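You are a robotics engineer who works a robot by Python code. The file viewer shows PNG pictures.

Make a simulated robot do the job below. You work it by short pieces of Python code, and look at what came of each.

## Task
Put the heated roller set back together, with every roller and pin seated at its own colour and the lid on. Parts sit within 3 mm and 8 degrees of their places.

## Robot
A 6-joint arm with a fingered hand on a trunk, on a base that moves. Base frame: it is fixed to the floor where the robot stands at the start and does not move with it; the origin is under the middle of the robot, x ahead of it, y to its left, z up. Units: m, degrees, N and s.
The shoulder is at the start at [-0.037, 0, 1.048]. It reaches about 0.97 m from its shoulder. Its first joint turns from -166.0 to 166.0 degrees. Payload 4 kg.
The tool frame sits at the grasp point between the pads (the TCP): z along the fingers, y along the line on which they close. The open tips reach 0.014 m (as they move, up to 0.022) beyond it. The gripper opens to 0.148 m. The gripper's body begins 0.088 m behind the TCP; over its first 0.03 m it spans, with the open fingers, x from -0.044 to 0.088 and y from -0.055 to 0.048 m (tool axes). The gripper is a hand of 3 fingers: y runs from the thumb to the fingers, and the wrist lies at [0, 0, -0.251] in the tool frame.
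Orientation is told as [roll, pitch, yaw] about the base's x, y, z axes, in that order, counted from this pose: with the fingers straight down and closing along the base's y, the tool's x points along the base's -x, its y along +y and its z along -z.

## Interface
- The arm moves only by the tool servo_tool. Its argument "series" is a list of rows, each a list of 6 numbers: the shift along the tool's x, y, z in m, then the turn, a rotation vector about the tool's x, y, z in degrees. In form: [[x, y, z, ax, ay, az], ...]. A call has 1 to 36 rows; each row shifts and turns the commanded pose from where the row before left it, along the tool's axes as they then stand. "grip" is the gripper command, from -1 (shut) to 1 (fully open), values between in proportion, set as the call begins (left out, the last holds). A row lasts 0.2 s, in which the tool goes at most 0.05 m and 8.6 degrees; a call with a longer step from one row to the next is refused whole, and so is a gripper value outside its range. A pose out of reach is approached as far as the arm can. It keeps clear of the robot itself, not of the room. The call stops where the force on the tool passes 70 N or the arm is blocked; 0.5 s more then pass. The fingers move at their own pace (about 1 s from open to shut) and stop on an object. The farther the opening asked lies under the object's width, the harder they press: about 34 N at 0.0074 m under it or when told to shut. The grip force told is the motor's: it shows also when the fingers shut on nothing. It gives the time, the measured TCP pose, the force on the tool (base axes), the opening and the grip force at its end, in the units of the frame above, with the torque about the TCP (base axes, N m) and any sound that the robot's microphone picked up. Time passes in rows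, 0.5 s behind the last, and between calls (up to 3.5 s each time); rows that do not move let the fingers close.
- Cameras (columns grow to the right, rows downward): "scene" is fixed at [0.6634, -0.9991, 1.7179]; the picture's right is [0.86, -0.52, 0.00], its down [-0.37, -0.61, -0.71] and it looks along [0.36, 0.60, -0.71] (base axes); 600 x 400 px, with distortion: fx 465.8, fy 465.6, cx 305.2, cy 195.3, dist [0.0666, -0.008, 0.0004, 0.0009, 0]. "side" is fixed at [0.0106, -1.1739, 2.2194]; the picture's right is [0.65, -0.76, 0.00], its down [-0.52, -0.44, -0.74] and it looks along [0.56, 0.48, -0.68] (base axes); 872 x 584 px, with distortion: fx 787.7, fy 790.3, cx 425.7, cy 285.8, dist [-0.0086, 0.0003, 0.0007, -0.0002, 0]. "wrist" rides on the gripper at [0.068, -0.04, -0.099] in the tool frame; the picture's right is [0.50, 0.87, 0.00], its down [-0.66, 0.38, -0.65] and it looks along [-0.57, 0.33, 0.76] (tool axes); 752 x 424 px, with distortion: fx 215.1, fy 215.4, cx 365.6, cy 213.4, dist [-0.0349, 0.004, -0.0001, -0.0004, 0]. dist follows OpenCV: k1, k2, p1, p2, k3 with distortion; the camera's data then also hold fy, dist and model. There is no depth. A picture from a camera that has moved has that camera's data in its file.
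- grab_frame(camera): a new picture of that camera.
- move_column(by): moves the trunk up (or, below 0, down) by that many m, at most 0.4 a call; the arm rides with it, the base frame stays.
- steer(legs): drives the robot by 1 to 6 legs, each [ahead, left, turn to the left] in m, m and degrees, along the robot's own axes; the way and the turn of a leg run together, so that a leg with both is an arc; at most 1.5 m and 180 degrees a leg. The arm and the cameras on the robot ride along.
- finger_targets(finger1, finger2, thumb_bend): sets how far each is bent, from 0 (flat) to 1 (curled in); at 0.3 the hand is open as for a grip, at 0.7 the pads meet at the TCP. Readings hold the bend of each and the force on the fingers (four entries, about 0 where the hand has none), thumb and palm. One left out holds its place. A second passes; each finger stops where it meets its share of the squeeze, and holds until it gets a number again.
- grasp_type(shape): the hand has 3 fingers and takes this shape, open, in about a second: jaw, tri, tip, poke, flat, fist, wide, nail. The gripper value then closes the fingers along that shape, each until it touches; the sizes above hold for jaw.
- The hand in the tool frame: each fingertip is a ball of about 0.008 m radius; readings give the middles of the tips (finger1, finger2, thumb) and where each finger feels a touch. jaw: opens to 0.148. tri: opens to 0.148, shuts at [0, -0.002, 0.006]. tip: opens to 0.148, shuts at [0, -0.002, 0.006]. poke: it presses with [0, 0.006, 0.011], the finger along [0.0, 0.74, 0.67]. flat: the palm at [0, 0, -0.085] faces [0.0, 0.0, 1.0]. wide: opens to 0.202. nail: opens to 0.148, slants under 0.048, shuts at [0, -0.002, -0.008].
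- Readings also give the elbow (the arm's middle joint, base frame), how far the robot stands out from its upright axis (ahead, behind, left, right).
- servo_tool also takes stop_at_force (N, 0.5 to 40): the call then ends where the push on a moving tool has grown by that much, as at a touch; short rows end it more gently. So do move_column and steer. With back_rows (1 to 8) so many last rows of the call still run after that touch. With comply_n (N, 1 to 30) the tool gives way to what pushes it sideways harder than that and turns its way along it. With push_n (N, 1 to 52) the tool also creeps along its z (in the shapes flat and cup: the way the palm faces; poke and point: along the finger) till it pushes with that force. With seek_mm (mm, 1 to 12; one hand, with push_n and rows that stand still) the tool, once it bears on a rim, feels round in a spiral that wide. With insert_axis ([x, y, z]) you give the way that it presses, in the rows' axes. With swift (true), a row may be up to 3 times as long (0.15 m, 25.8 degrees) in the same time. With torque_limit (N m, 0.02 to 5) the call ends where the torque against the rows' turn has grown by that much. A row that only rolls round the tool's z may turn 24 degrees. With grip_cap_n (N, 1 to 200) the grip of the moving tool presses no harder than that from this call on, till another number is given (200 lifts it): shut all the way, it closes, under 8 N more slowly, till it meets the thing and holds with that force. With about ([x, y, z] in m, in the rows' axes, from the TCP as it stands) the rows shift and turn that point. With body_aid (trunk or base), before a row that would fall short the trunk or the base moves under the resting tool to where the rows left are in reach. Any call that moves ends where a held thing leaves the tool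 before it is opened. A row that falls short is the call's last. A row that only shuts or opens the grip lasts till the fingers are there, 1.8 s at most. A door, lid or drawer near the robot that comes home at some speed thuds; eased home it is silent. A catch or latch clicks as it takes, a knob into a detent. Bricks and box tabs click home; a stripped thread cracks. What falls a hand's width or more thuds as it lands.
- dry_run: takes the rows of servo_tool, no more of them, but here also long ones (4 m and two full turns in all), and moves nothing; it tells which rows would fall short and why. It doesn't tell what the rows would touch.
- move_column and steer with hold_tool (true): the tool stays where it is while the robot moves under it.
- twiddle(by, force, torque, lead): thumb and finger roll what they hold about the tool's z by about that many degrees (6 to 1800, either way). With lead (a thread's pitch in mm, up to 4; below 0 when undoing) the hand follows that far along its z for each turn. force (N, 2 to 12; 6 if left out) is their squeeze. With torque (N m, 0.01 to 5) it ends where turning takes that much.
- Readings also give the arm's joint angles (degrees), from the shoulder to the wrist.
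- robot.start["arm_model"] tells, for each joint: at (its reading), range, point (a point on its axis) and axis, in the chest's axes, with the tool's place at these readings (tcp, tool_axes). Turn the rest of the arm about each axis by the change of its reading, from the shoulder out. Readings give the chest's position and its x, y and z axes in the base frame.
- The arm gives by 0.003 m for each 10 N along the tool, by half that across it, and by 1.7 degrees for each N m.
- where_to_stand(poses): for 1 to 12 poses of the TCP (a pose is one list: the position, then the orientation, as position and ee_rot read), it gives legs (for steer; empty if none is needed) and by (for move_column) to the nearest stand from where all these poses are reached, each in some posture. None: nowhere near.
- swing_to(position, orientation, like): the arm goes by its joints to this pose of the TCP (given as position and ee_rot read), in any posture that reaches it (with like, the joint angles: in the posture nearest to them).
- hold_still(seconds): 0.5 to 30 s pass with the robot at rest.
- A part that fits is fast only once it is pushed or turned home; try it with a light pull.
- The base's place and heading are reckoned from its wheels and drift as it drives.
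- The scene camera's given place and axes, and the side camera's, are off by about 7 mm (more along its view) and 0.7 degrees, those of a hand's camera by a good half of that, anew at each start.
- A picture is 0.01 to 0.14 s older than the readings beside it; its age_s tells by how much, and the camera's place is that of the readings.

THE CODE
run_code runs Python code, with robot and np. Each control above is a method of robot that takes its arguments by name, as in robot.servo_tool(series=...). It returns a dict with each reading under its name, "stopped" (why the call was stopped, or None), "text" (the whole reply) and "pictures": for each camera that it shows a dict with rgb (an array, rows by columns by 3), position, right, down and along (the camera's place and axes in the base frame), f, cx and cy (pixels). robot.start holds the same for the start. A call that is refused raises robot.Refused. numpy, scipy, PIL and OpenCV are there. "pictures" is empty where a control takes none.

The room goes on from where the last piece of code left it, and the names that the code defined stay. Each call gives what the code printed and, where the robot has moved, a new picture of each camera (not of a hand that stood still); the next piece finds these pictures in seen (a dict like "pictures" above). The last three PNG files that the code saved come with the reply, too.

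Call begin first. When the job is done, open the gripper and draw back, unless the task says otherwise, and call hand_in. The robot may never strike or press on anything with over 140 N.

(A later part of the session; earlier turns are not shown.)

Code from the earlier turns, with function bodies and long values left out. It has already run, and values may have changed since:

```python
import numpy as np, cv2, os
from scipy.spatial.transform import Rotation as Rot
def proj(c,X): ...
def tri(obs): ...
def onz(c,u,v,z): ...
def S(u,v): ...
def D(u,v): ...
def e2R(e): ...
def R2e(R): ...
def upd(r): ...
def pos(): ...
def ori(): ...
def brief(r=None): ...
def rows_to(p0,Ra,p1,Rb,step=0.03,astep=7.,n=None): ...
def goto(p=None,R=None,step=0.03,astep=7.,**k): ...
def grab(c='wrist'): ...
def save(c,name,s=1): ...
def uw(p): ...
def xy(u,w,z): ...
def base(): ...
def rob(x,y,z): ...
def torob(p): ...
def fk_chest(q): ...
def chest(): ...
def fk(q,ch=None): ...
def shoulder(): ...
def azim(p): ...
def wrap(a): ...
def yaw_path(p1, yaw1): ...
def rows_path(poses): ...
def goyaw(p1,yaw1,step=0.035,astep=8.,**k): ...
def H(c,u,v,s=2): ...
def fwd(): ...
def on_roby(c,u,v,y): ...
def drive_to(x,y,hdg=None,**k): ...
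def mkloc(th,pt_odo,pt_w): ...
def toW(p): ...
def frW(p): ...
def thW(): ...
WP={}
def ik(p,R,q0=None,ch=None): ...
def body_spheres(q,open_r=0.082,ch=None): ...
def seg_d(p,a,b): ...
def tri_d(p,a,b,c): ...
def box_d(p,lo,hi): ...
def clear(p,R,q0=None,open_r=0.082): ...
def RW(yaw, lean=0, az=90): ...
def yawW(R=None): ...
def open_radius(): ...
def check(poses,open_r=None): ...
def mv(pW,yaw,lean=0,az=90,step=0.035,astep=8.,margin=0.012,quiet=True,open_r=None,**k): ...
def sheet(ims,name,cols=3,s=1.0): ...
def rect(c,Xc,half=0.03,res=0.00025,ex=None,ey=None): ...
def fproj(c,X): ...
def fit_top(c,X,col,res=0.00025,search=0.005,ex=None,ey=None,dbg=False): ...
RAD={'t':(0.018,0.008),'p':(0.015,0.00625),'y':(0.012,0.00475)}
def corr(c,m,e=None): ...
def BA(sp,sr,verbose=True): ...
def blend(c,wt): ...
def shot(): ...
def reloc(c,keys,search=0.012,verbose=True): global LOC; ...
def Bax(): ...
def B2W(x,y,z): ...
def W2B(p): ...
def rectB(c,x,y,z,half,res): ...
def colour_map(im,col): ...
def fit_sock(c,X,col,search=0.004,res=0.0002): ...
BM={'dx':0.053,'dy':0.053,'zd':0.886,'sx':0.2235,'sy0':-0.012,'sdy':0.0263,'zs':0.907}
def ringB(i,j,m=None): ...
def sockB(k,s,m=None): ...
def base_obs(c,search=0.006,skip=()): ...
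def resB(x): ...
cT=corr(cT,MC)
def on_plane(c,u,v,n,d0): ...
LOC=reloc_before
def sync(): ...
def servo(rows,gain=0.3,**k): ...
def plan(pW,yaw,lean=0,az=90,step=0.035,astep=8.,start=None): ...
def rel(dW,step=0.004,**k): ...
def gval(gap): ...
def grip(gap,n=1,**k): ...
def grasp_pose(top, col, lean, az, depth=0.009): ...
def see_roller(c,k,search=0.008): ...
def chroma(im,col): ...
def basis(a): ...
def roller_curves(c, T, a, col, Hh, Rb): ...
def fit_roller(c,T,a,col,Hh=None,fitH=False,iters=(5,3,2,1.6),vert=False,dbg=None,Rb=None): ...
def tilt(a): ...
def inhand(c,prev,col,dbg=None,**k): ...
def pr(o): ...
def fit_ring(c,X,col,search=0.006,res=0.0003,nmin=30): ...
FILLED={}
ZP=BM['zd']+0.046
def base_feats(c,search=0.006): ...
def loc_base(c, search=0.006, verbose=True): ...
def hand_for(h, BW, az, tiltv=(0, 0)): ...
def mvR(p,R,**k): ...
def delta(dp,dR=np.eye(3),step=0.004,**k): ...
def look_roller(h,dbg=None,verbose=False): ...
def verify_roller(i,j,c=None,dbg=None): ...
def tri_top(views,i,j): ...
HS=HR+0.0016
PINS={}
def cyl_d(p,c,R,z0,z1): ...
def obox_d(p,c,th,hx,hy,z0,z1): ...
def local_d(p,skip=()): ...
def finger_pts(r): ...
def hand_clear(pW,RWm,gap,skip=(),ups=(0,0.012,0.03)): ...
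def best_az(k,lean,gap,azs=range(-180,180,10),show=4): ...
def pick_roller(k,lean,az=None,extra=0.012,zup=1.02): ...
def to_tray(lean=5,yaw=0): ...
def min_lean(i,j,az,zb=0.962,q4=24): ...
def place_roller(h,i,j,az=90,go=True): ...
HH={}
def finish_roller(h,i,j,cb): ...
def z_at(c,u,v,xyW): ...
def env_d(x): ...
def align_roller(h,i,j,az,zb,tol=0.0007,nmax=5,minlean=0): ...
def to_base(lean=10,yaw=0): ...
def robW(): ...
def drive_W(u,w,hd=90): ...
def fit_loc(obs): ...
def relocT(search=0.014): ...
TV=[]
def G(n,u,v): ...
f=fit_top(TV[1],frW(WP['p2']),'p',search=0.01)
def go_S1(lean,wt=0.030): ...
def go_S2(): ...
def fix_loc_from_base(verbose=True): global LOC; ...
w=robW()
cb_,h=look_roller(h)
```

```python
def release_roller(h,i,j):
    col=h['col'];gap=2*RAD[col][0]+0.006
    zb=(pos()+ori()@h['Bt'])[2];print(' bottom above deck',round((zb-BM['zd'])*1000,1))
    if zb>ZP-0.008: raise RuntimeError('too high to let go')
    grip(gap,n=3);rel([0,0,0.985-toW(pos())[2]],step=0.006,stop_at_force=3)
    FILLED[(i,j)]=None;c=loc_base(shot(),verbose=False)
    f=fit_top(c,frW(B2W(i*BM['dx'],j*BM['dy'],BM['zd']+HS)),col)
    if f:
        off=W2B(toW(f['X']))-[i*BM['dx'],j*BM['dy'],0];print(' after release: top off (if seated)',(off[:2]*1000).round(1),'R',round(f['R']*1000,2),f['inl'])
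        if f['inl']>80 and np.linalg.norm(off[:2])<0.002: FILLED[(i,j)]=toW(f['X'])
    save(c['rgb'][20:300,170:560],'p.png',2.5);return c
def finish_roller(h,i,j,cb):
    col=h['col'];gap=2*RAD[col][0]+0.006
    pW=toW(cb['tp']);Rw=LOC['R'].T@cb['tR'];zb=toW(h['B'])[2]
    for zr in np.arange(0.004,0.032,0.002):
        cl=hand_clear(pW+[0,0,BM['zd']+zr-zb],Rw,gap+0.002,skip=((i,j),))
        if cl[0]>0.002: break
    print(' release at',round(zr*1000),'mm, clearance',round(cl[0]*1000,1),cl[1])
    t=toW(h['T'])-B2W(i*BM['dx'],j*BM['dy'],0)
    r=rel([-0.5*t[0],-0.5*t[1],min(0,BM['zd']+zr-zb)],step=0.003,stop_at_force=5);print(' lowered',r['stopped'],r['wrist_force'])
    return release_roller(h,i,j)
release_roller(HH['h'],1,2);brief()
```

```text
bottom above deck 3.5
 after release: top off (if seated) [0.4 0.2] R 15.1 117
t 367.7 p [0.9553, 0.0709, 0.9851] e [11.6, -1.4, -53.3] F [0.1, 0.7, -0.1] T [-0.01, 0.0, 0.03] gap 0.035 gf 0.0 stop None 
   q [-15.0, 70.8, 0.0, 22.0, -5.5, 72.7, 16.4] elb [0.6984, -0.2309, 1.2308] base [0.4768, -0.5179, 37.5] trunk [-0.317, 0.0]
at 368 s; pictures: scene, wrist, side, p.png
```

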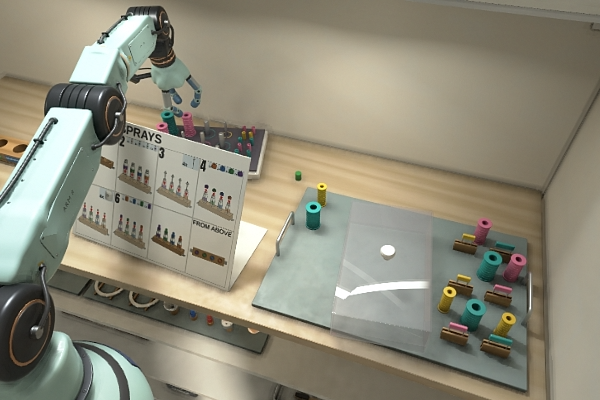

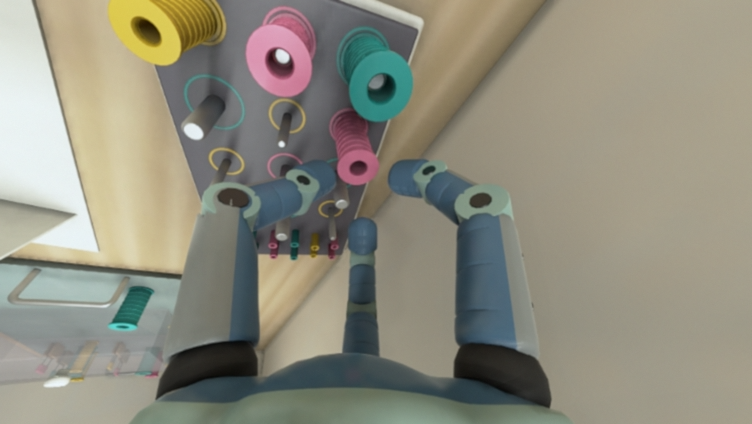

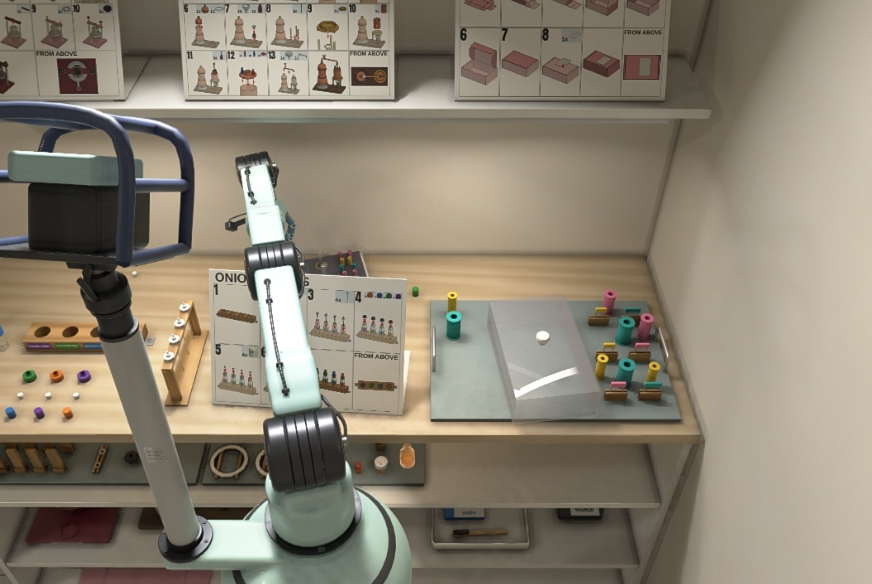

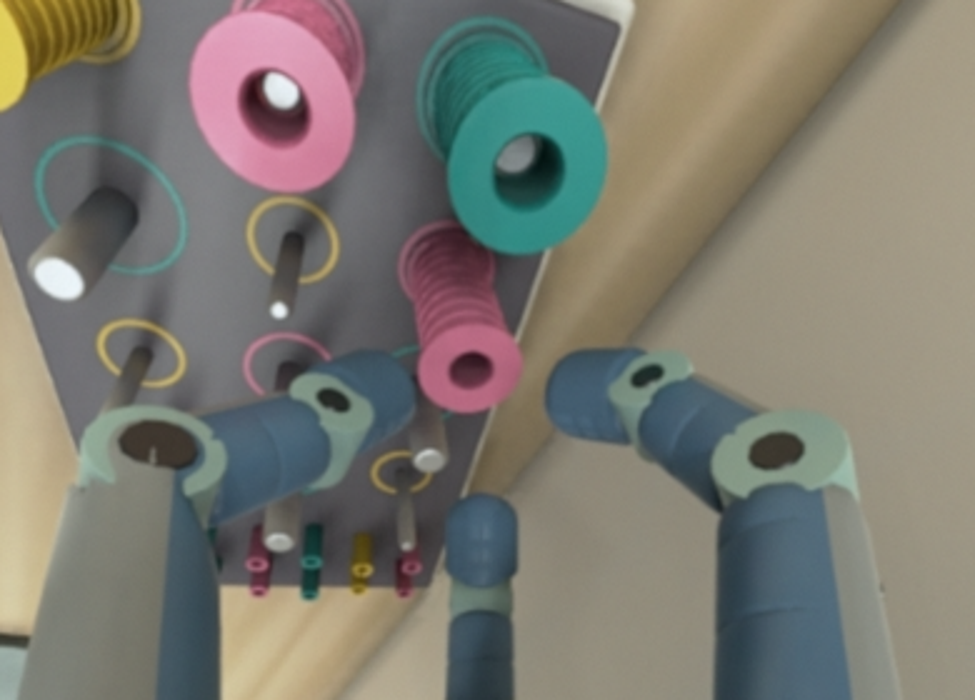

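```python
def to_tray(lean=3,yaw=0):
    p=toW(pos())
    if p[2]<1.01: rel([0,-0.025 if p[1]>0.7 else 0,1.018-p[2]],step=0.015)
    mv((0.80,0.70,1.02),yaw,max(lean,5),90);mv((0.96,0.66,1.02),yaw,lean,90)
def deliver(h,i,j,lean):
    go_S1(lean,wt=0.032);to_base(lean=lean)
    mv((0.66,0.70+0.002*lean,1.02),0,lean,90);fix_loc_from_base()
    w=robW()
    if j==2 and w[1]<0.028: drive_W(w[0],0.031,w[2]);fix_loc_from_base()
    cb,h=look_roller(h);pr(h);HH['h']=h
    return place_roller(h,i,j)
to_tray();go_S2();h=pick_roller('y4',8,extra=0.010);deliver(h,1,1,6);brief()
```

```text
drove to [ 1.0916  0.0008 89.3536] None 
reloc ['p2', 'p4', 't1', 't3', 't4', 'y1', 'y3', 'y4'] res px 0.25 robot [1.0958 0.002 ] 89.64
 az options [(np.float64(5.5), 30, np.float64(6.0), 't4', 106, 30), (np.float64(1.58), 40, np.float64(2.0), 'T2', 106, 17), (np.float64(1.49), -60, np.float64(2.7), 'T2', 95, 124), (np.float64(1.0), 130, np.float64(1.3), 't4', 100, -92)]
 roller seen off [0.  0.7 0. ]
 pregrasp err [ 1.6  0.2 -0. ] [1.2 0.4 0.4] [53, 60, 37, 17, 17]
 pregrasp err [-0.1 -0.  -0.1] [-0.7  0.2  0.5] [55, 60, 37, 18, 17]
 gap 0.0147 [10.7, 10.8, 0.0, 0.1, 10.6, 0.0]
top_t [ 1.8  2.7 -6.1] bot_t [ 2.  -2.5 53.6] lean 5.0 tilt [-2.3 -1.8] n [60, 40, 34, 7, 5] rms 0.2
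 drove to [ 0.7172  0.0005 90.3358] None 
reloc ['t1', 'y1', 'y3'] res px 0.01 robot [ 0.7111 -0.0003] 90.57
 drive: None [ 0.8938 -5.2982 -0.99  ]
 drove to [ 0.7114  0.0308 90.1663] None 
 base fit 7 / 8 med px 0.06 shift mm [-0.3 -1.   0.1] rot [ 0.01  0.02 -0.02]
 robot [ 0.7108  0.0301 90.1453]
top_t [ 1.8  2.8 -6.2] bot_t [ 2.2 -1.8 53.7] lean 4.4 tilt [ 0.6 -1.7] n [60, 52, 31, 7, 6] rms 0.14
 min lean 2
  it0 err [-0.2 -1.2 24.3] tilt [0.  0.1] lean 4.1 nf 11 [60, 60, 32, 7, 7] q4 38.9
  it1 err [1.4 1.3 1.6] tilt [-0.1 -0.1] lean 4.0 nf 11 [60, 59, 28, 7, 6] q4 39.5
  it2 err [-0.2 -0.7 -0.3] tilt [-0.   0.1] lean 4.2 nf 11 [60, 58, 28, 7, 6] q4 40.5
  it3 err [-0.6  0.6  0.9] tilt [0. 0.] lean 4.2 nf 11 [60, 59, 25, 7, 6] q4 39.7
  it4 err [ 0.3  0.8 -0.8] tilt [0.  0.1] lean 4.2 nf 11 [60, 58, 27, 7, 6] q4 39.7
  it5 err [-0.2 -0.8 -1.1] tilt [0.  0.2] lean 4.2 nf 12 [60, 57, 29, 7, 6] q4 40.5
 sank 15.2 None [-0.2, 0.1, -0.8] bottom [ -0.7  -0.3 -13. ] tilt [ 0.4 -0. ]
 release at 4 mm, clearance 8.6 (1, 0)
 lowered None [0.8, -0.4, 1.2]
 bottom above deck 5.3
 after release: top off (if seated) [-0.3  0.3] R 12.11 116
t 428.5 p [0.9324, 0.0257, 0.9843] e [4.3, -0.2, -53.4] F [0.0, 0.1, 0.4] T [0.0, 0.05, 0.01] gap 0.0302 gf 0.0 stop None 
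   q [-13.9, 61.6, 0.0, 40.2, -2.4, 70.5, 15.2] elb [0.7059, -0.2532, 1.2906] base [0.4818, -0.5237, 36.9] trunk [-0.317, 0.0]
at 428 s; pictures: scene, wrist, side, h.png, p.png
```

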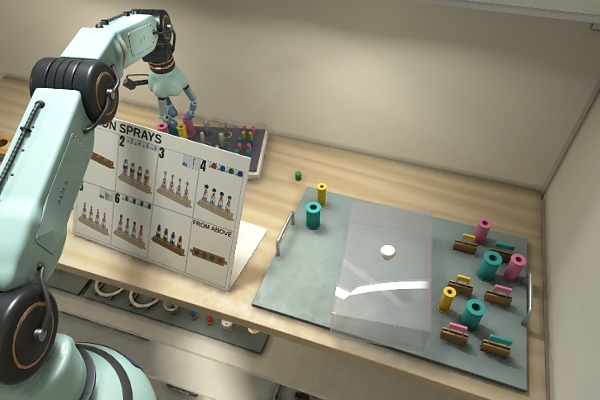

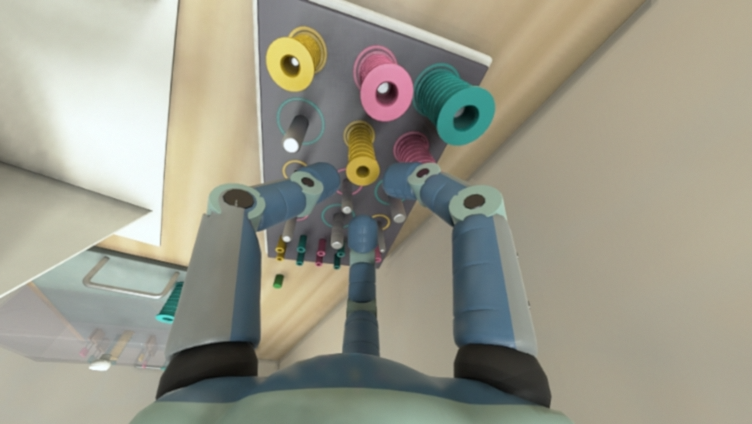

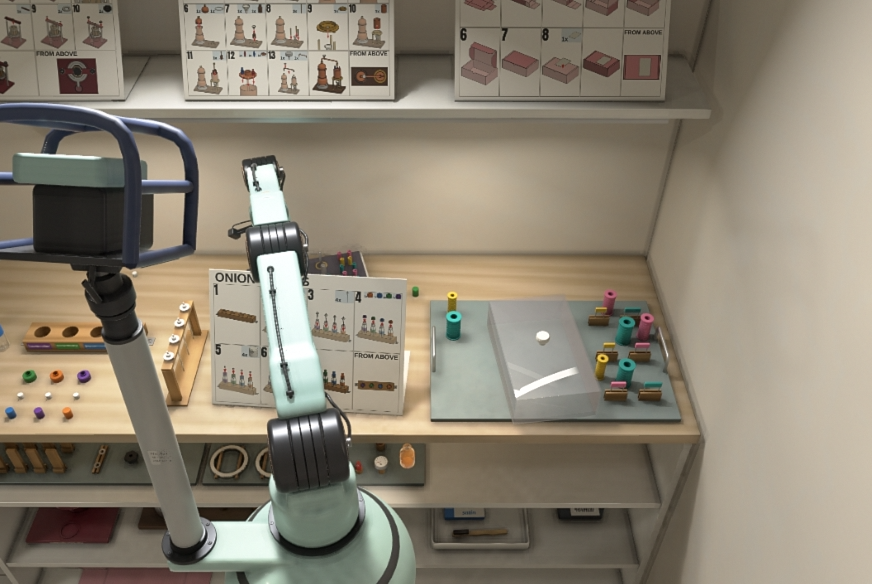

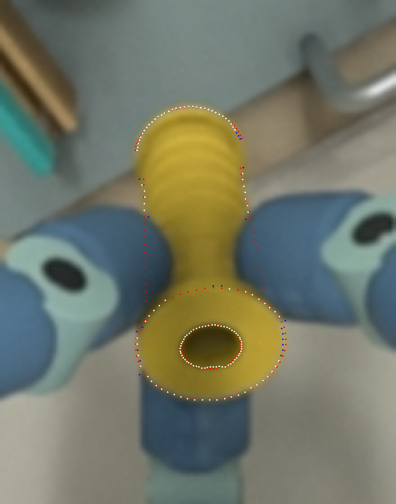

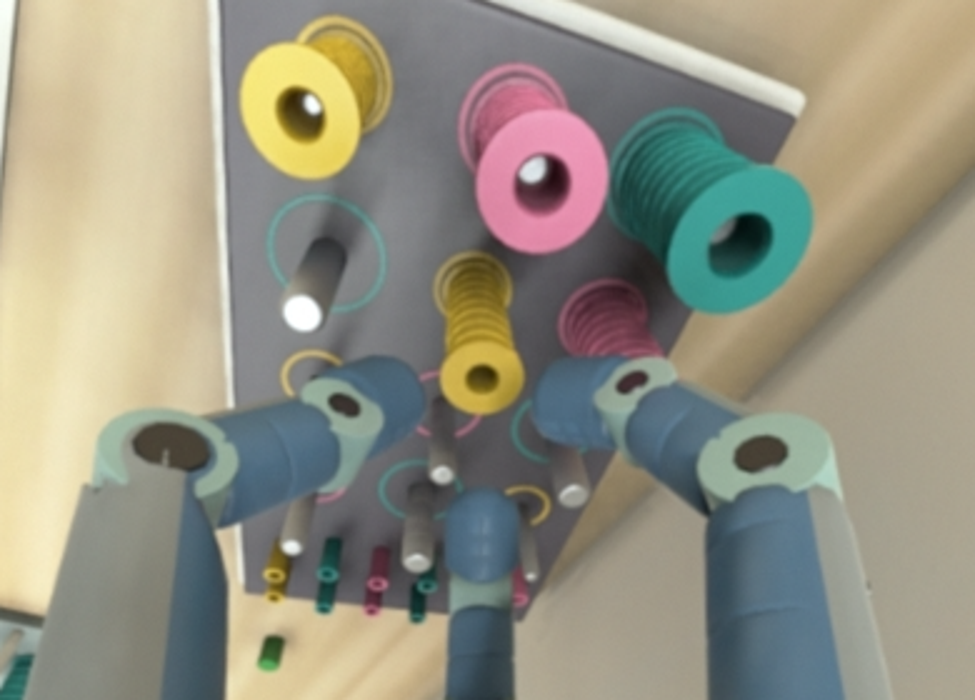

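```python
to_tray();go_S2();h=pick_roller('t4',0,extra=0.010);deliver(h,1,0,0);brief()
```

```text
drove to [ 1.0887  0.0001 90.5453] None 
reloc ['p4', 't1', 't3', 't4', 'y3'] res px 0.74 robot [1.0925 0.0021] 90.58
 az options [(11.52, 150, np.float64(13.3), 'P2', 105, -93), (11.52, 30, np.float64(13.3), 'P2', 105, 27), (10.56, -90, np.float64(13.3), 'P2', 105, 147), (np.float64(7.9), 140, np.float64(8.3), 'T2', 105, -83)]
 roller seen off [ 0.5 -1.5  0. ]
 pregrasp err [-0.2 -0.8  0.5] [-0.2 -0.9  0.5] [60, 52, 28, 18, 16]
 gap 0.0282 [6.1, 7.9, 0.1, 0.0, 7.2, 0.0]
top_t [-0.7  1.1 -3.9] bot_t [ 1.9 -0.5 56. ] lean 2.9 tilt [-0.1  3. ] n [60, 55, 27, 6, 8] rms 0.19
 drove to [ 0.7005  0.0175 89.3785] None 
reloc ['t1', 'y1', 'y3'] res px 0.07 robot [0.6958 0.0156] 89.86
 drove to [ 0.696   0.0267 89.763 ] None 
 base fit 8 / 8 med px 0.06 shift mm [-1.4 -0.7 -0.4] rot [ 0.03  0.01 -0.  ]
 robot [ 0.6945  0.026  89.7599]
top_t [ 0.1  0.6 -3.9] bot_t [ 1.5 -0.4 56.1] lean 1.6 tilt [1.4 0.9] n [60, 51, 27, 6, 7] rms 0.21
 min lean 0
  it0 err [-0.8  0.9 27.2] tilt [1.4 0. ] lean 2.6 nf 10 [60, 41, 30, 6, 7] q4 56.5
  it1 err [1.  0.2 0.2] tilt [0.4 0.6] lean 3.3 nf 9 [60, 47, 30, 5, 8] q4 57.7
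  it2 err [ 1.3 -0.4 -0.4] tilt [0.3 0.6] lean 3.2 nf 9 [60, 55, 28, 5, 8] q4 58.0
  it3 err [-0.3 -0.2  0.1] tilt [0.3 0.6] lean 3.2 nf 9 [60, 48, 30, 5, 8] q4 57.8
 sank 18.1 None [0.8, -1.0, -0.5] bottom [ -0.8   0.1 -13.3] tilt [-1.  1.]
 release at 4 mm, clearance 5.1 (0, 1)
 lowered None [0.4, 0.0, 0.1]
 bottom above deck 4.9
 after release: top off (if seated) [-0.3  0.2] R 17.9 98
t 484.9 p [0.9051, -0.0192, 0.9836] e [1.0, -2.6, -53.4] F [0.3, -0.6, -0.7] T [-0.03, 0.02, -0.01] gap 0.0425 gf 0.0 stop None 
   q [-13.4, 52.8, 0.0, 58.1, -4.0, 65.2, 14.8] elb [0.6821, -0.2674, 1.3442] base [0.4706, -0.5143, 36.0] trunk [-0.317, 0.0]
at 485 s; pictures: scene, wrist, side, h.png, p.png
```

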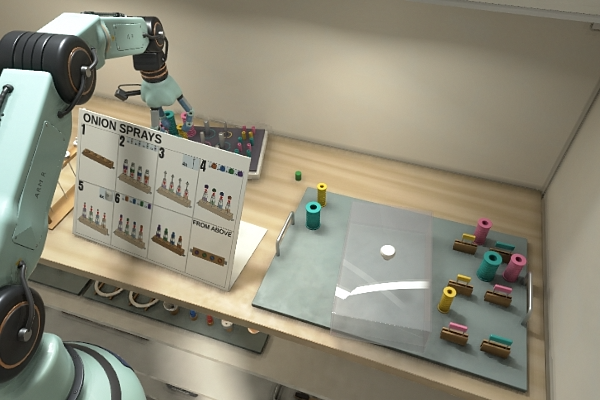

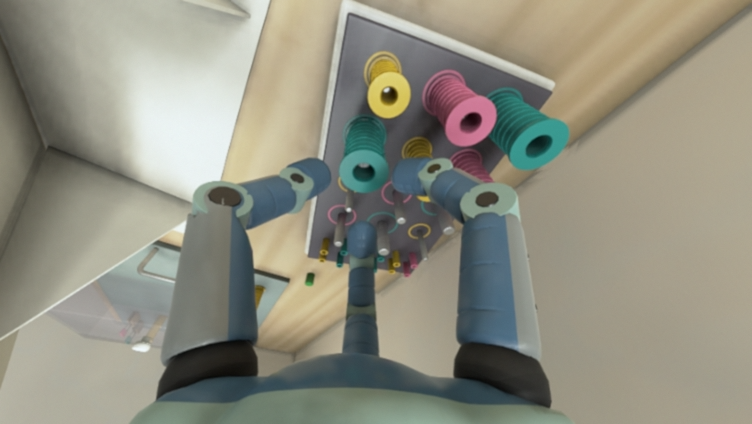

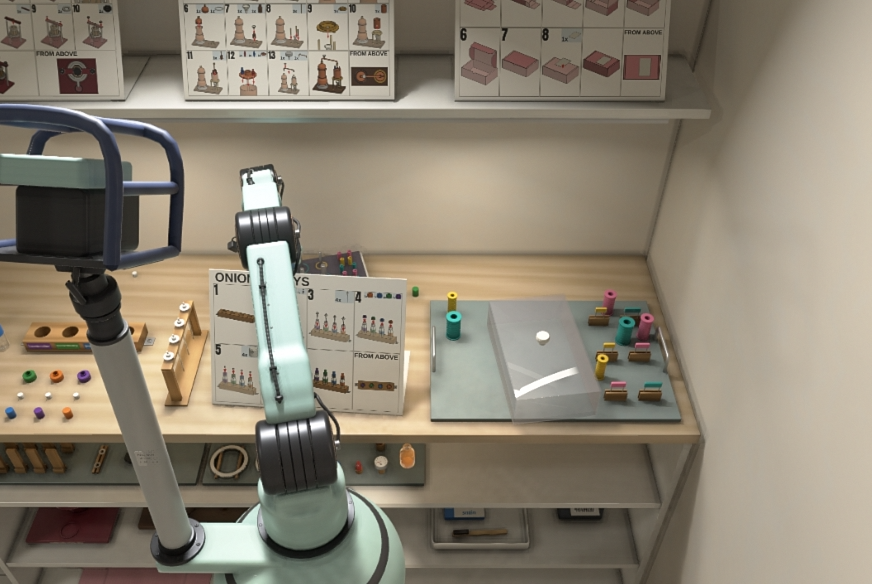

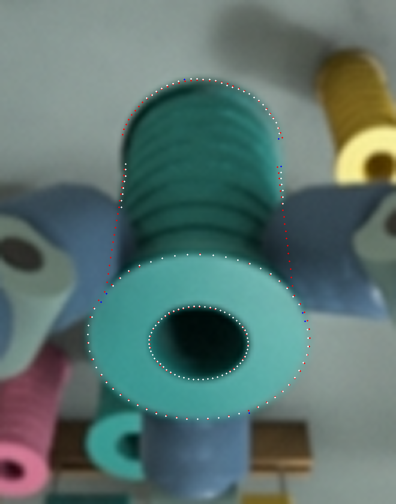

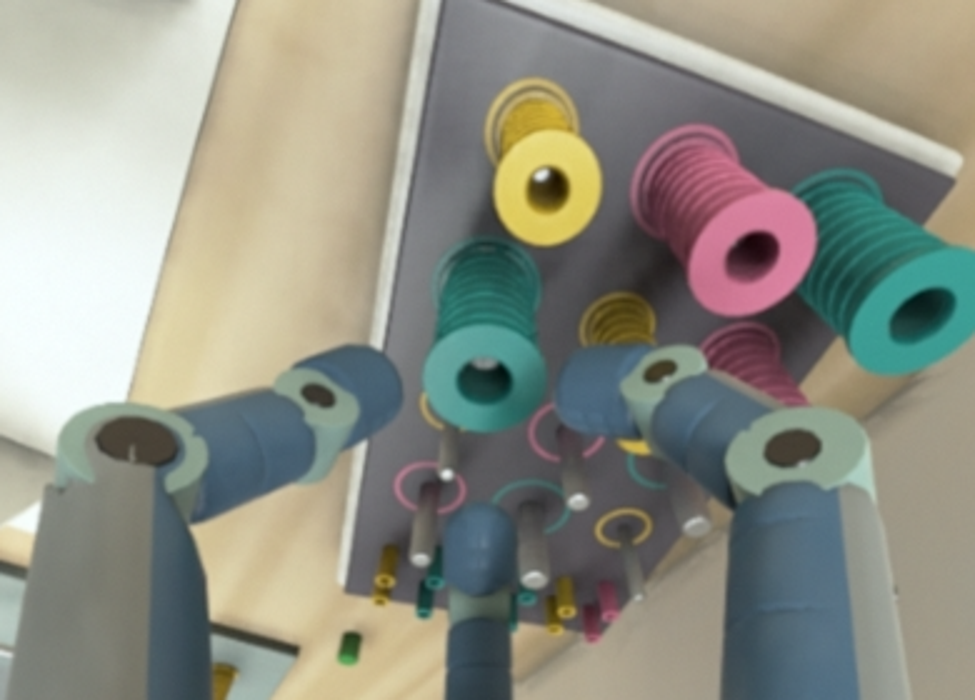

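```python
to_tray();go_S2();h=pick_roller('t3',23,extra=0.010);deliver(h,2,2,17);brief()
```

```text
drove to [ 1.0997  0.0044 90.1599] None 
reloc ['p2', 'p4', 't3', 'y1', 'y3'] res px 0.24 robot [1.1062 0.006 ] 90.31
 az options [(np.float64(7.41), -10, np.float64(8.2), 'T1', 79, 105), (np.float64(5.73), 30, np.float64(6.2), 'T1', 95, 73), (np.float64(5.02), 0, np.float64(5.7), 'T1', 84, 98), (np.float64(4.21), -20, np.float64(5.1), 'p4', 74, 112)]
 roller seen off [-0.5  0.1  0. ]
 pregrasp err [ 1.2 -0.1  0.6] [ 1.3 -0.3  0.4] [60, 38, 28, 17, 11]
 pregrasp err [-0.4  0.6 -0.3] [-1.   1.4  0.3] [60, 35, 25, 16, 13]
 pregrasp err [-0.  -0.6 -0.4] [-0.  -0.7 -0.5] [60, 40, 30, 15, 15]
 gap 0.0288 [9.4, 9.6, 0.1, 0.0, 8.1, 0.0]
top_t [ 1.   6.1 -8.2] bot_t [  0.6 -14.6  48.1] lean 20.2 tilt [-2.6  1.1] n [60, 43, 26, 11, 2] rms 0.22
 drove to [ 0.7082  0.0063 90.1094] None 
reloc ['t1', 'y1', 'y3'] res px 0.21 robot [0.7044 0.0038] 90.49
 drove to [ 0.7014  0.0291 90.4933] None 
 base fit 10 / 10 med px 0.05 shift mm [-1.7 -1.5  0.4] rot [ 0.01 -0.06  0.16]
 robot [ 0.7017  0.0279 90.6579]
 drove to [ 0.7009  0.0331 90.6579] None 
 base fit 10 / 10 med px 0.04 shift mm [-0.4 -1.   0.2] rot [ 0.01 -0.03  0.05]
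 robot [ 0.7011  0.0322 90.7063]
top_t [ 0.8  6.1 -9. ] bot_t [  2.1 -12.5  48.1] lean 18.1 tilt [1.4 0.9] n [48, 44, 28, 12, 4] rms 0.21
 min lean 13
  it0 err [ 3.8  0.  24.4] tilt [ 0.1 -0.3] lean 17.7 nf 9 [50, 45, 31, 11, 5] q4 45.3
  it1 err [-0.4 -0.7  0.8] tilt [ 0.1 -0.4] lean 17.7 nf 10 [50, 52, 28, 11, 5] q4 46.6
  it2 err [ 0.1  0.8 -0.4] tilt [ 0.2 -0.4] lean 17.6 nf 11 [50, 53, 33, 11, 4] q4 46.0
  it3 err [0.2 0.6 0.7] tilt [ 0.1 -0.4] lean 17.7 nf 10 [49, 53, 30, 10, 4] q4 46.0
  it4 err [0.7 0.6 0.1] tilt [ 0.1 -2. ] lean 16.1 nf 10 [56, 53, 33, 11, 4] q4 46.9
  it5 err [-0.8 -0.9 -0.6] tilt [-0.2 -0. ] lean 16.0 nf 11 [60, 54, 34, 11, 5] q4 41.3
 sank 16.0 None [0.2, -0.6, -0.2] bottom [ -1.3  -0.5 -12.5] tilt [-0.4  0.1]
 release at 6 mm, clearance 2.1 (2, 1)
 lowered None [0.3, 0.1, -0.5]
 bottom above deck 6.4
 after release: top off (if seated) [0.5 0.1] R 17.97 113
t 551.3 p [1.0194, 0.0259, 0.9841] e [16.2, -1.3, -54.6] F [0.6, 1.1, 0.2] T [-0.01, 0.02, 0.01] gap 0.0414 gf 0.1 stop None 
   q [-10.3, 61.8, 0.0, 41.4, -5.8, 57.6, 13.2] elb [0.7227, -0.2558, 1.2898] base [0.4813, -0.5113, 36.2] trunk [-0.317, 0.0]
at 551 s; pictures: scene, wrist, side, h.png, p.png
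```

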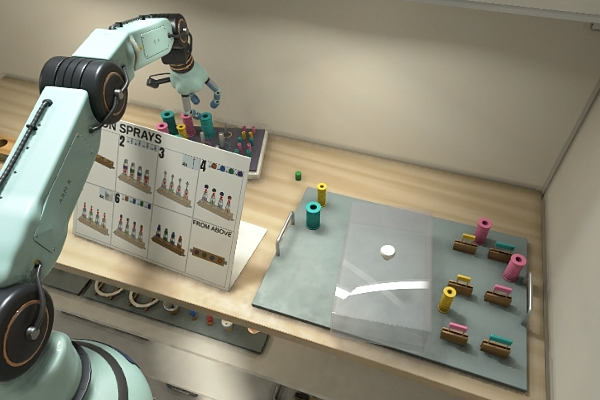

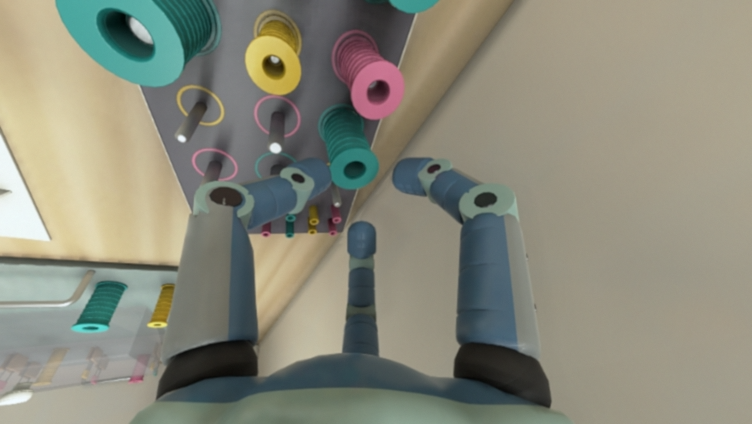

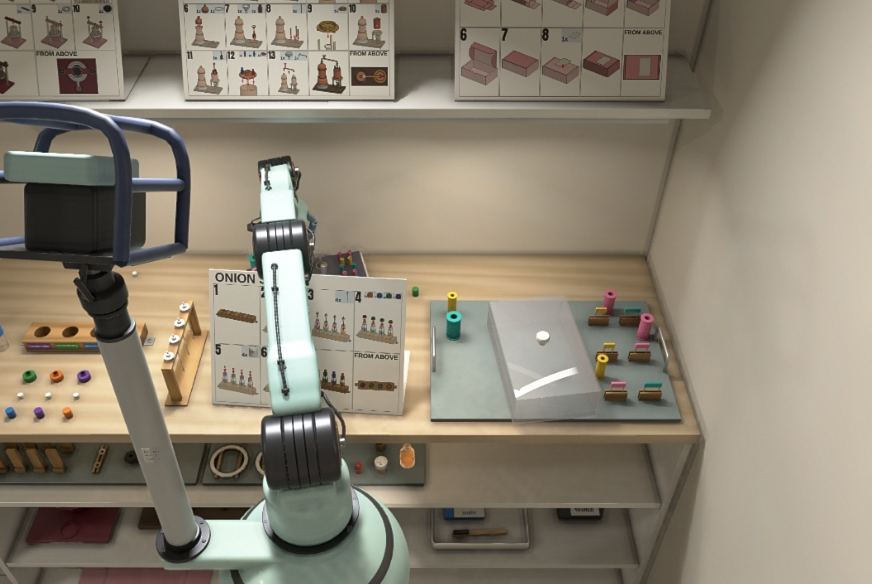

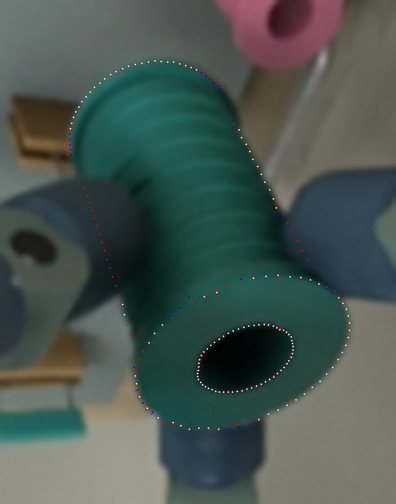

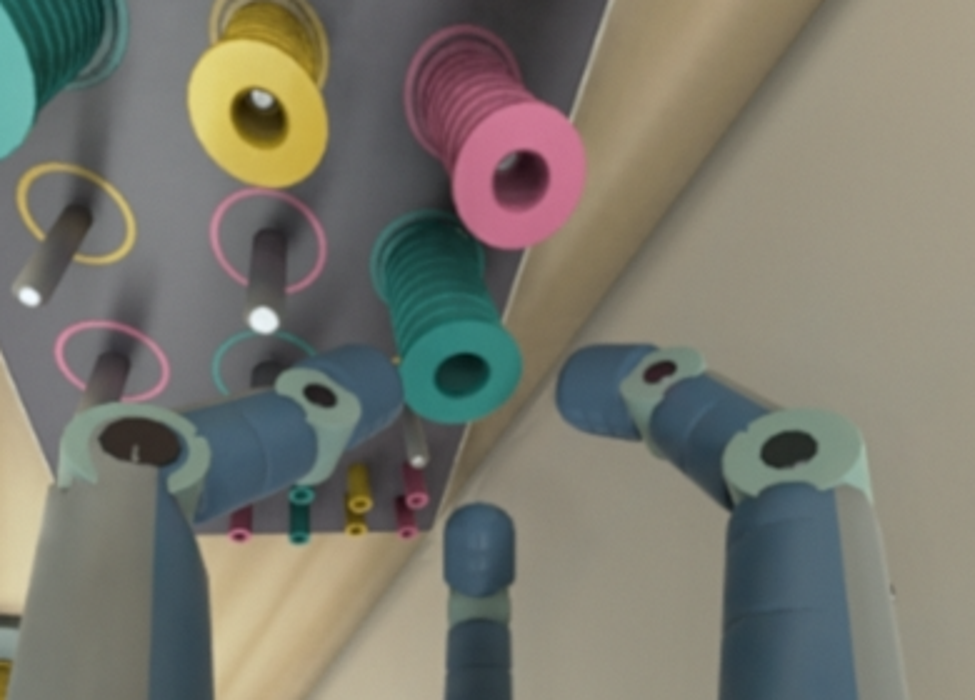

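```python
to_tray();go_S2();h=pick_roller('p4',10,extra=0.010);deliver(h,2,1,7);brief()
```

```text
drove to [ 1.1065 -0.0058 89.8063] None 
reloc ['p2', 'p4', 't1', 'y3'] res px 0.35 robot [ 1.1075 -0.004 ] 89.92
 az options [(np.float64(9.96), 100, np.float64(10.0), 'handle1.4', 74, -48), (np.float64(9.27), 90, np.float64(9.3), 'T1', 75, -36), (np.float64(7.52), -10, np.float64(8.3), 'handle1.4', 66, 82), (np.float64(7.16), -20, np.float64(8.0), 'T1', 63, 92)]
 roller seen off [0.4 0.1 0. ]
 pregrasp err [1.9 0.3 0.2] [ 1.5 -0.1  0.8] [58, 40, 37, 17, 17]
 pregrasp err [ 0.7  0.5 -0.3] [ 0.  -0.1  0.6] [54, 43, 37, 17, 17]
 gap 0.0211 [9.8, 9.9, 0.0, 0.0, 10.2, 0.1]
top_t [-0.3  1.1 -6.8] bot_t [ 0.3 -5.6 52.8] lean 6.5 tilt [ 1.4 -3.2] n [60, 41, 32, 9, 4] rms 0.25
 drove to [ 0.7039  0.0056 90.0237] None 
reloc ['t1', 'y1'] res px 0.04 robot [0.7016 0.0055] 90.19
 drove to [ 0.7     0.0325 90.1906] None 
 base fit 8 / 8 med px 0.09 shift mm [-2.4 -1.3  0.4] rot [0.02 0.01 0.09]
 robot [ 0.6988  0.0313 90.2825]
top_t [-0.4  1.1 -6.8] bot_t [-0.6 -5.7 52.9] lean 6.6 tilt [-0.3 -0.3] n [60, 51, 35, 9, 2] rms 0.2
 min lean 1
  it0 err [ 4.2  1.8 26.3] tilt [0. 0.] lean 6.6 nf 8 [60, 57, 37, 9, 2] q4 44.1
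  it1 err [-1.8  0.8  0.7] tilt [-0.2  0.4] lean 7.1 nf 9 [60, 54, 33, 9, 2] q4 45.7
  it2 err [-0.4  0.2  0.5] tilt [-0.3  0. ] lean 6.7 nf 9 [60, 54, 31, 9, 1] q4 46.3
 sank 17.1 None [0.8, -0.4, 0.4] bottom [ -1.6  -0.7 -12.5] tilt [-0.5 -1. ]
 release at 4 mm, clearance 9.1 (1, 2)
 lowered None [-0.2, -0.6, -0.3]
 bottom above deck 2.8
 after release: top off (if seated) [ 0.4 -0.3] R 15.07 117
t 609.5 p [0.9934, -0.0204, 0.9859] e [6.6, 0.3, -55.2] F [0.4, -0.4, -0.1] T [0.02, 0.03, 0.02] gap 0.0361 gf 0.1 stop None 
   q [-9.0, 58.1, 0.0, 47.1, -1.6, 64.4, 10.3] elb [0.7286, -0.2754, 1.315] base [0.4811, -0.5119, 35.4] trunk [-0.317, 0.0]
at 609 s; pictures: scene, wrist, side, h.png, p.png
```

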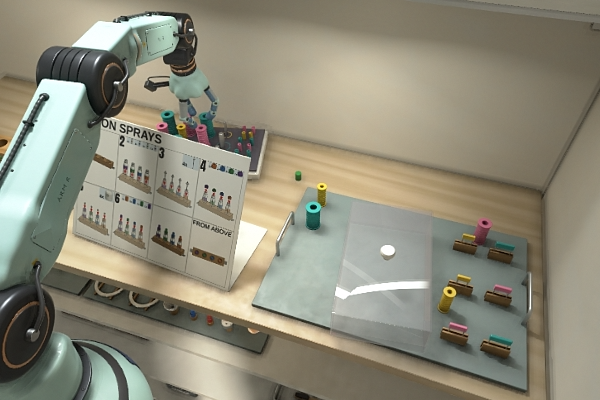

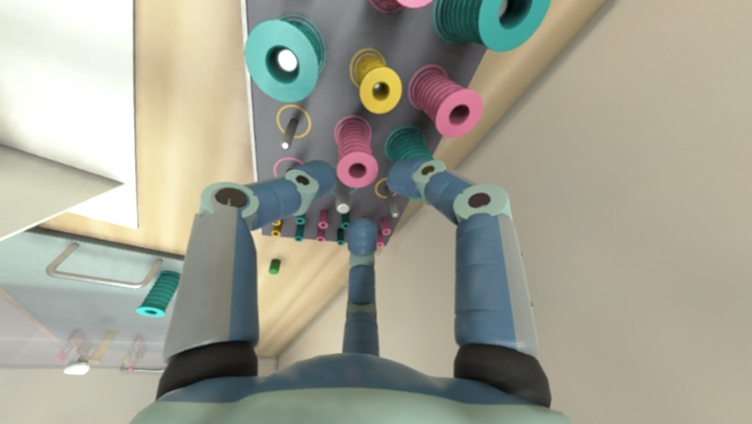

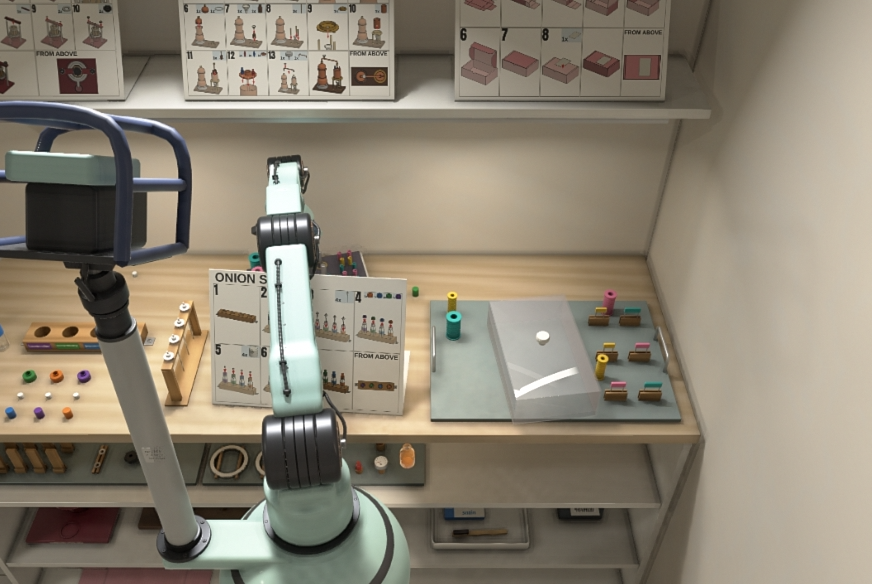

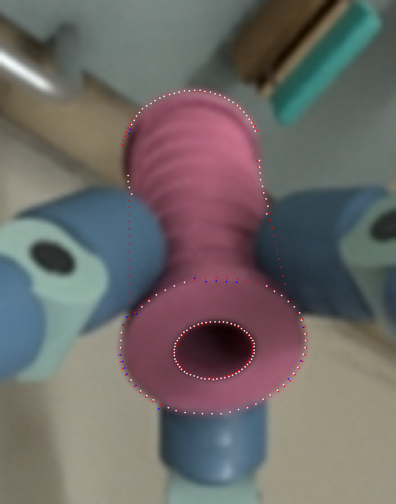

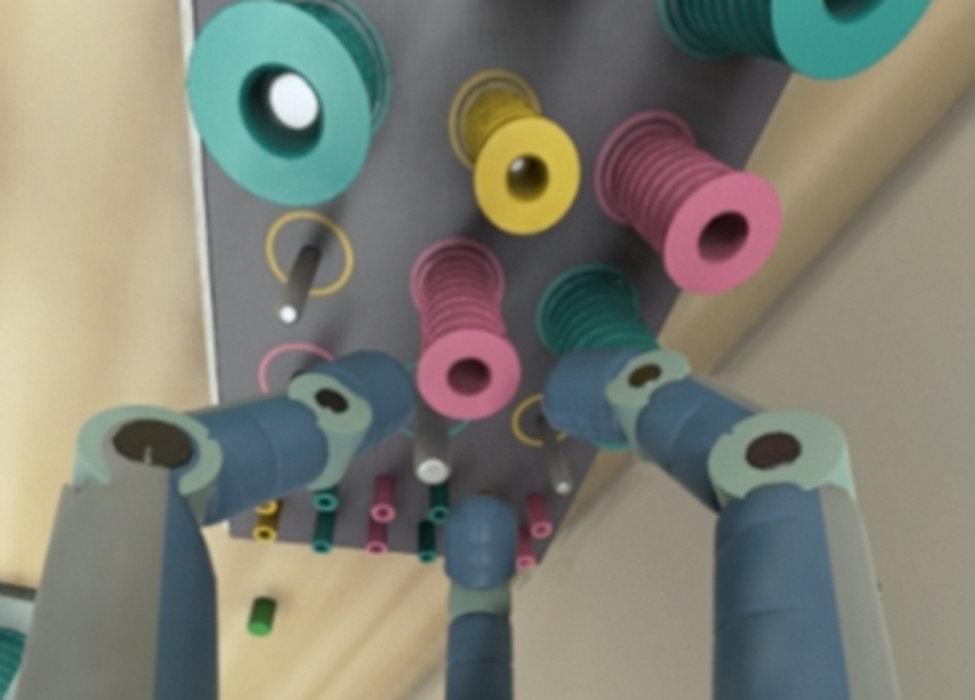

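```python
to_tray();go_S2();h=pick_roller('y3',0,extra=0.009);deliver(h,2,0,0);brief()
```

```text
drove to [ 1.0974 -0.0024 89.0825] None 
reloc ['p2', 'y3'] res px 0.24 robot [ 1.1031 -0.0017] 89.37
 az options [(np.float64(2.64), 70, np.float64(2.8), 'lid', 107, -4), (np.float64(2.0), -170, np.float64(2.8), 'lid', 107, -124), (np.float64(1.68), -50, np.float64(2.8), 'lid', 107, 116)]
 roller seen off [ 0.2 -0.3  0. ]
 pregrasp err [-0.6  0.2  0.1] [-0.9  0.2  0.4] [60, 60, 0, 14, 13]
 gap 0.0149 [10.9, 10.2, 0.1, 0.0, 9.8, 0.0]
top_t [ 0.9  1.2 -4.2] bot_t [ 1.5 -1.3 55.7] lean 2.4 tilt [1.1 2. ] n [57, 55, 35, 7, 8] rms 0.17
 drove to [ 0.7193  0.011  89.0676] None 
reloc ['t1', 'y1'] res px 0.05 robot [0.7156 0.0116] 89.24
 drove to [ 0.7162  0.0297 89.3423] None 
 base fit 7 / 7 med px 0.1 shift mm [-1.3 -1.  -0.7] rot [0.04 0.01 0.11]
 robot [ 0.7161  0.0288 89.4512]
top_t [ 1.1  0.9 -4.8] bot_t [ 1.6 -1.5 55.1] lean 2.3 tilt [0.4 2.1] n [60, 55, 26, 6, 2] rms 0.14
 min lean 0
  it0 err [ 2.   2.1 27.5] tilt [-1. -1.] lean 1.4 nf 13 [60, 58, 22, 6, 7] q4 57.1
  it1 err [ 0.2  0.7 -1.2] tilt [-0.1 -0.3] lean 1.4 nf 12 [60, 58, 26, 6, 7] q4 57.9
  it2 err [-0.   0.7  0.2] tilt [-0.  -0.3] lean 1.4 nf 12 [60, 58, 25, 6, 8] q4 57.9
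  it3 err [ 0.4 -0.4  0.2] tilt [-0.  -0.3] lean 1.4 nf 12 [60, 59, 25, 6, 7] q4 58.3
 sank 19.0 None [-0.8, -0.3, -0.1] bottom [ -1.1   0.1 -13. ] tilt [-0.  -0.6]
 release at 4 mm, clearance 9.6 (1, 0)
 lowered None [0.2, -0.6, 0.2]
 bottom above deck 5.7
 after release: top off (if seated) [0.1 0.2] R 12.02 120
t 666.1 p [0.9684, -0.0645, 0.9845] e [1.5, 0.5, -55.6] F [0.3, -0.2, 0.5] T [0.02, -0.02, 0.02] gap 0.0307 gf 0.1 stop None 
   q [-10.0, 52.7, 0.0, 58.1, -0.4, 63.8, 9.5] elb [0.7281, -0.2974, 1.3424] base [0.4895, -0.5258, 34.0] trunk [-0.317, 0.0]
at 666 s; pictures: scene, wrist, side, h.png, p.png
```

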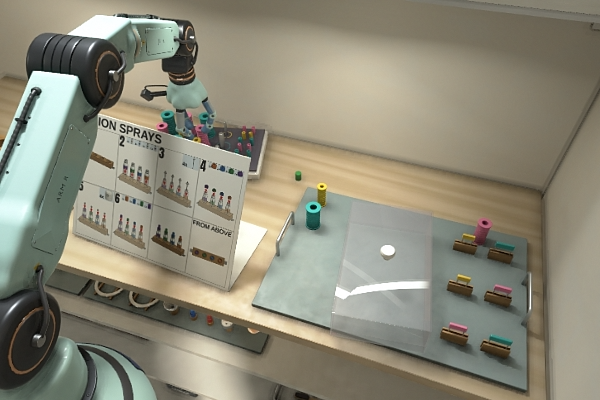

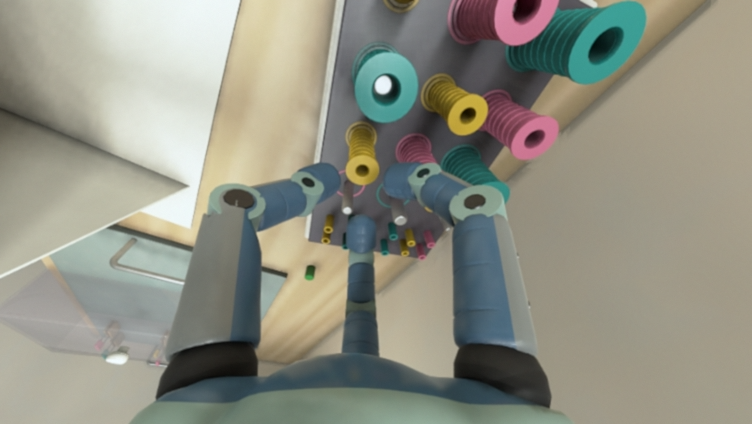

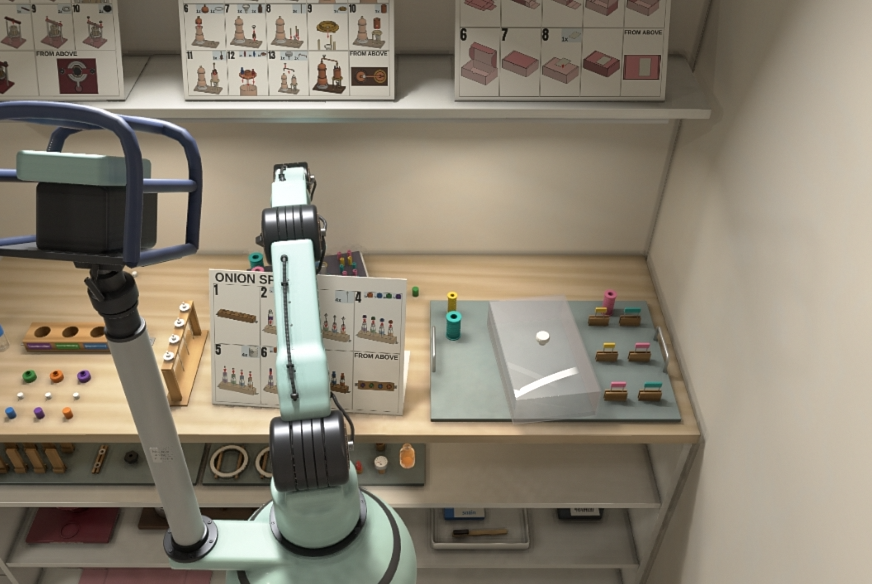

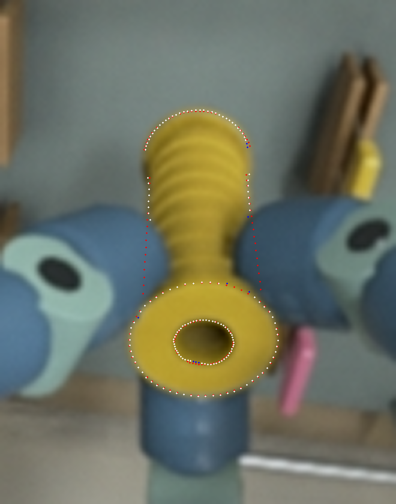

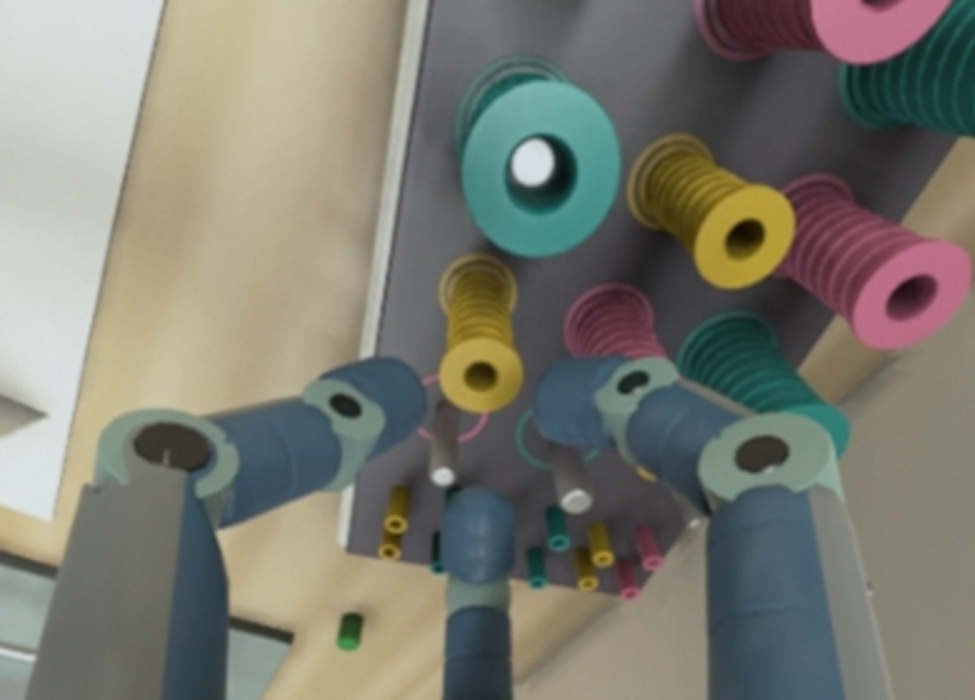

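```python
rel([0,0,0.03],step=0.015)
SV=[]
for k,yaw,lean in [(1,75,20),(2,150,12)]:
    R=RW(yaw,lean,100);camW=B2W(*sockB(k,0))+[0.01,0,0]
    off=LOC['R'].T@(R@cT['position']);p=camW-off;p[2]=0.985
    mv([p[0],p[1],1.015],yaw,lean,100);mv(p,yaw,lean,100,quiet=False);SV.append(loc_base(shot()));rel([0,0,0.03],step=0.015)
sheet([rectB(v,0.222,0.035,BM['zs'],(0.03,0.06),0.0001) for v in SV],'a.png',2)
```

```text
Traceback (most recent call last):
  File "code58", line 7, in <module>
    mv([p[0],p[1],1.015],yaw,lean,100);mv(p,yaw,lean,100,quiet=False);SV.append(loc_base(shot()));rel([0,0,0.03],step=0.015)
    ~~^^^^^^^^^^^^^^^^^^^^^^^^^^^^^^^^
  File "code19", line 82, in mv
    if best[0]<margin or me>0.001 or jump: raise RuntimeError(f'unsafe {best} ikerr {me:.4f} jump {jump} q {q}')
                                           ^^^^^^^^^^^^^^^^^^^^^^^^^^^^^^^^^^^^^^^^^^^^^^^^^^^^^^^^^^^^^^^^^^^^^
RuntimeError: unsafe (0.017, 'finger', 'back') ikerr 0.0105 jump False q [ -0.7326  71.6153   0.      17.       3.5543  67.8381 -75.7188]
at 667 s; pictures: scene, wrist, side
```

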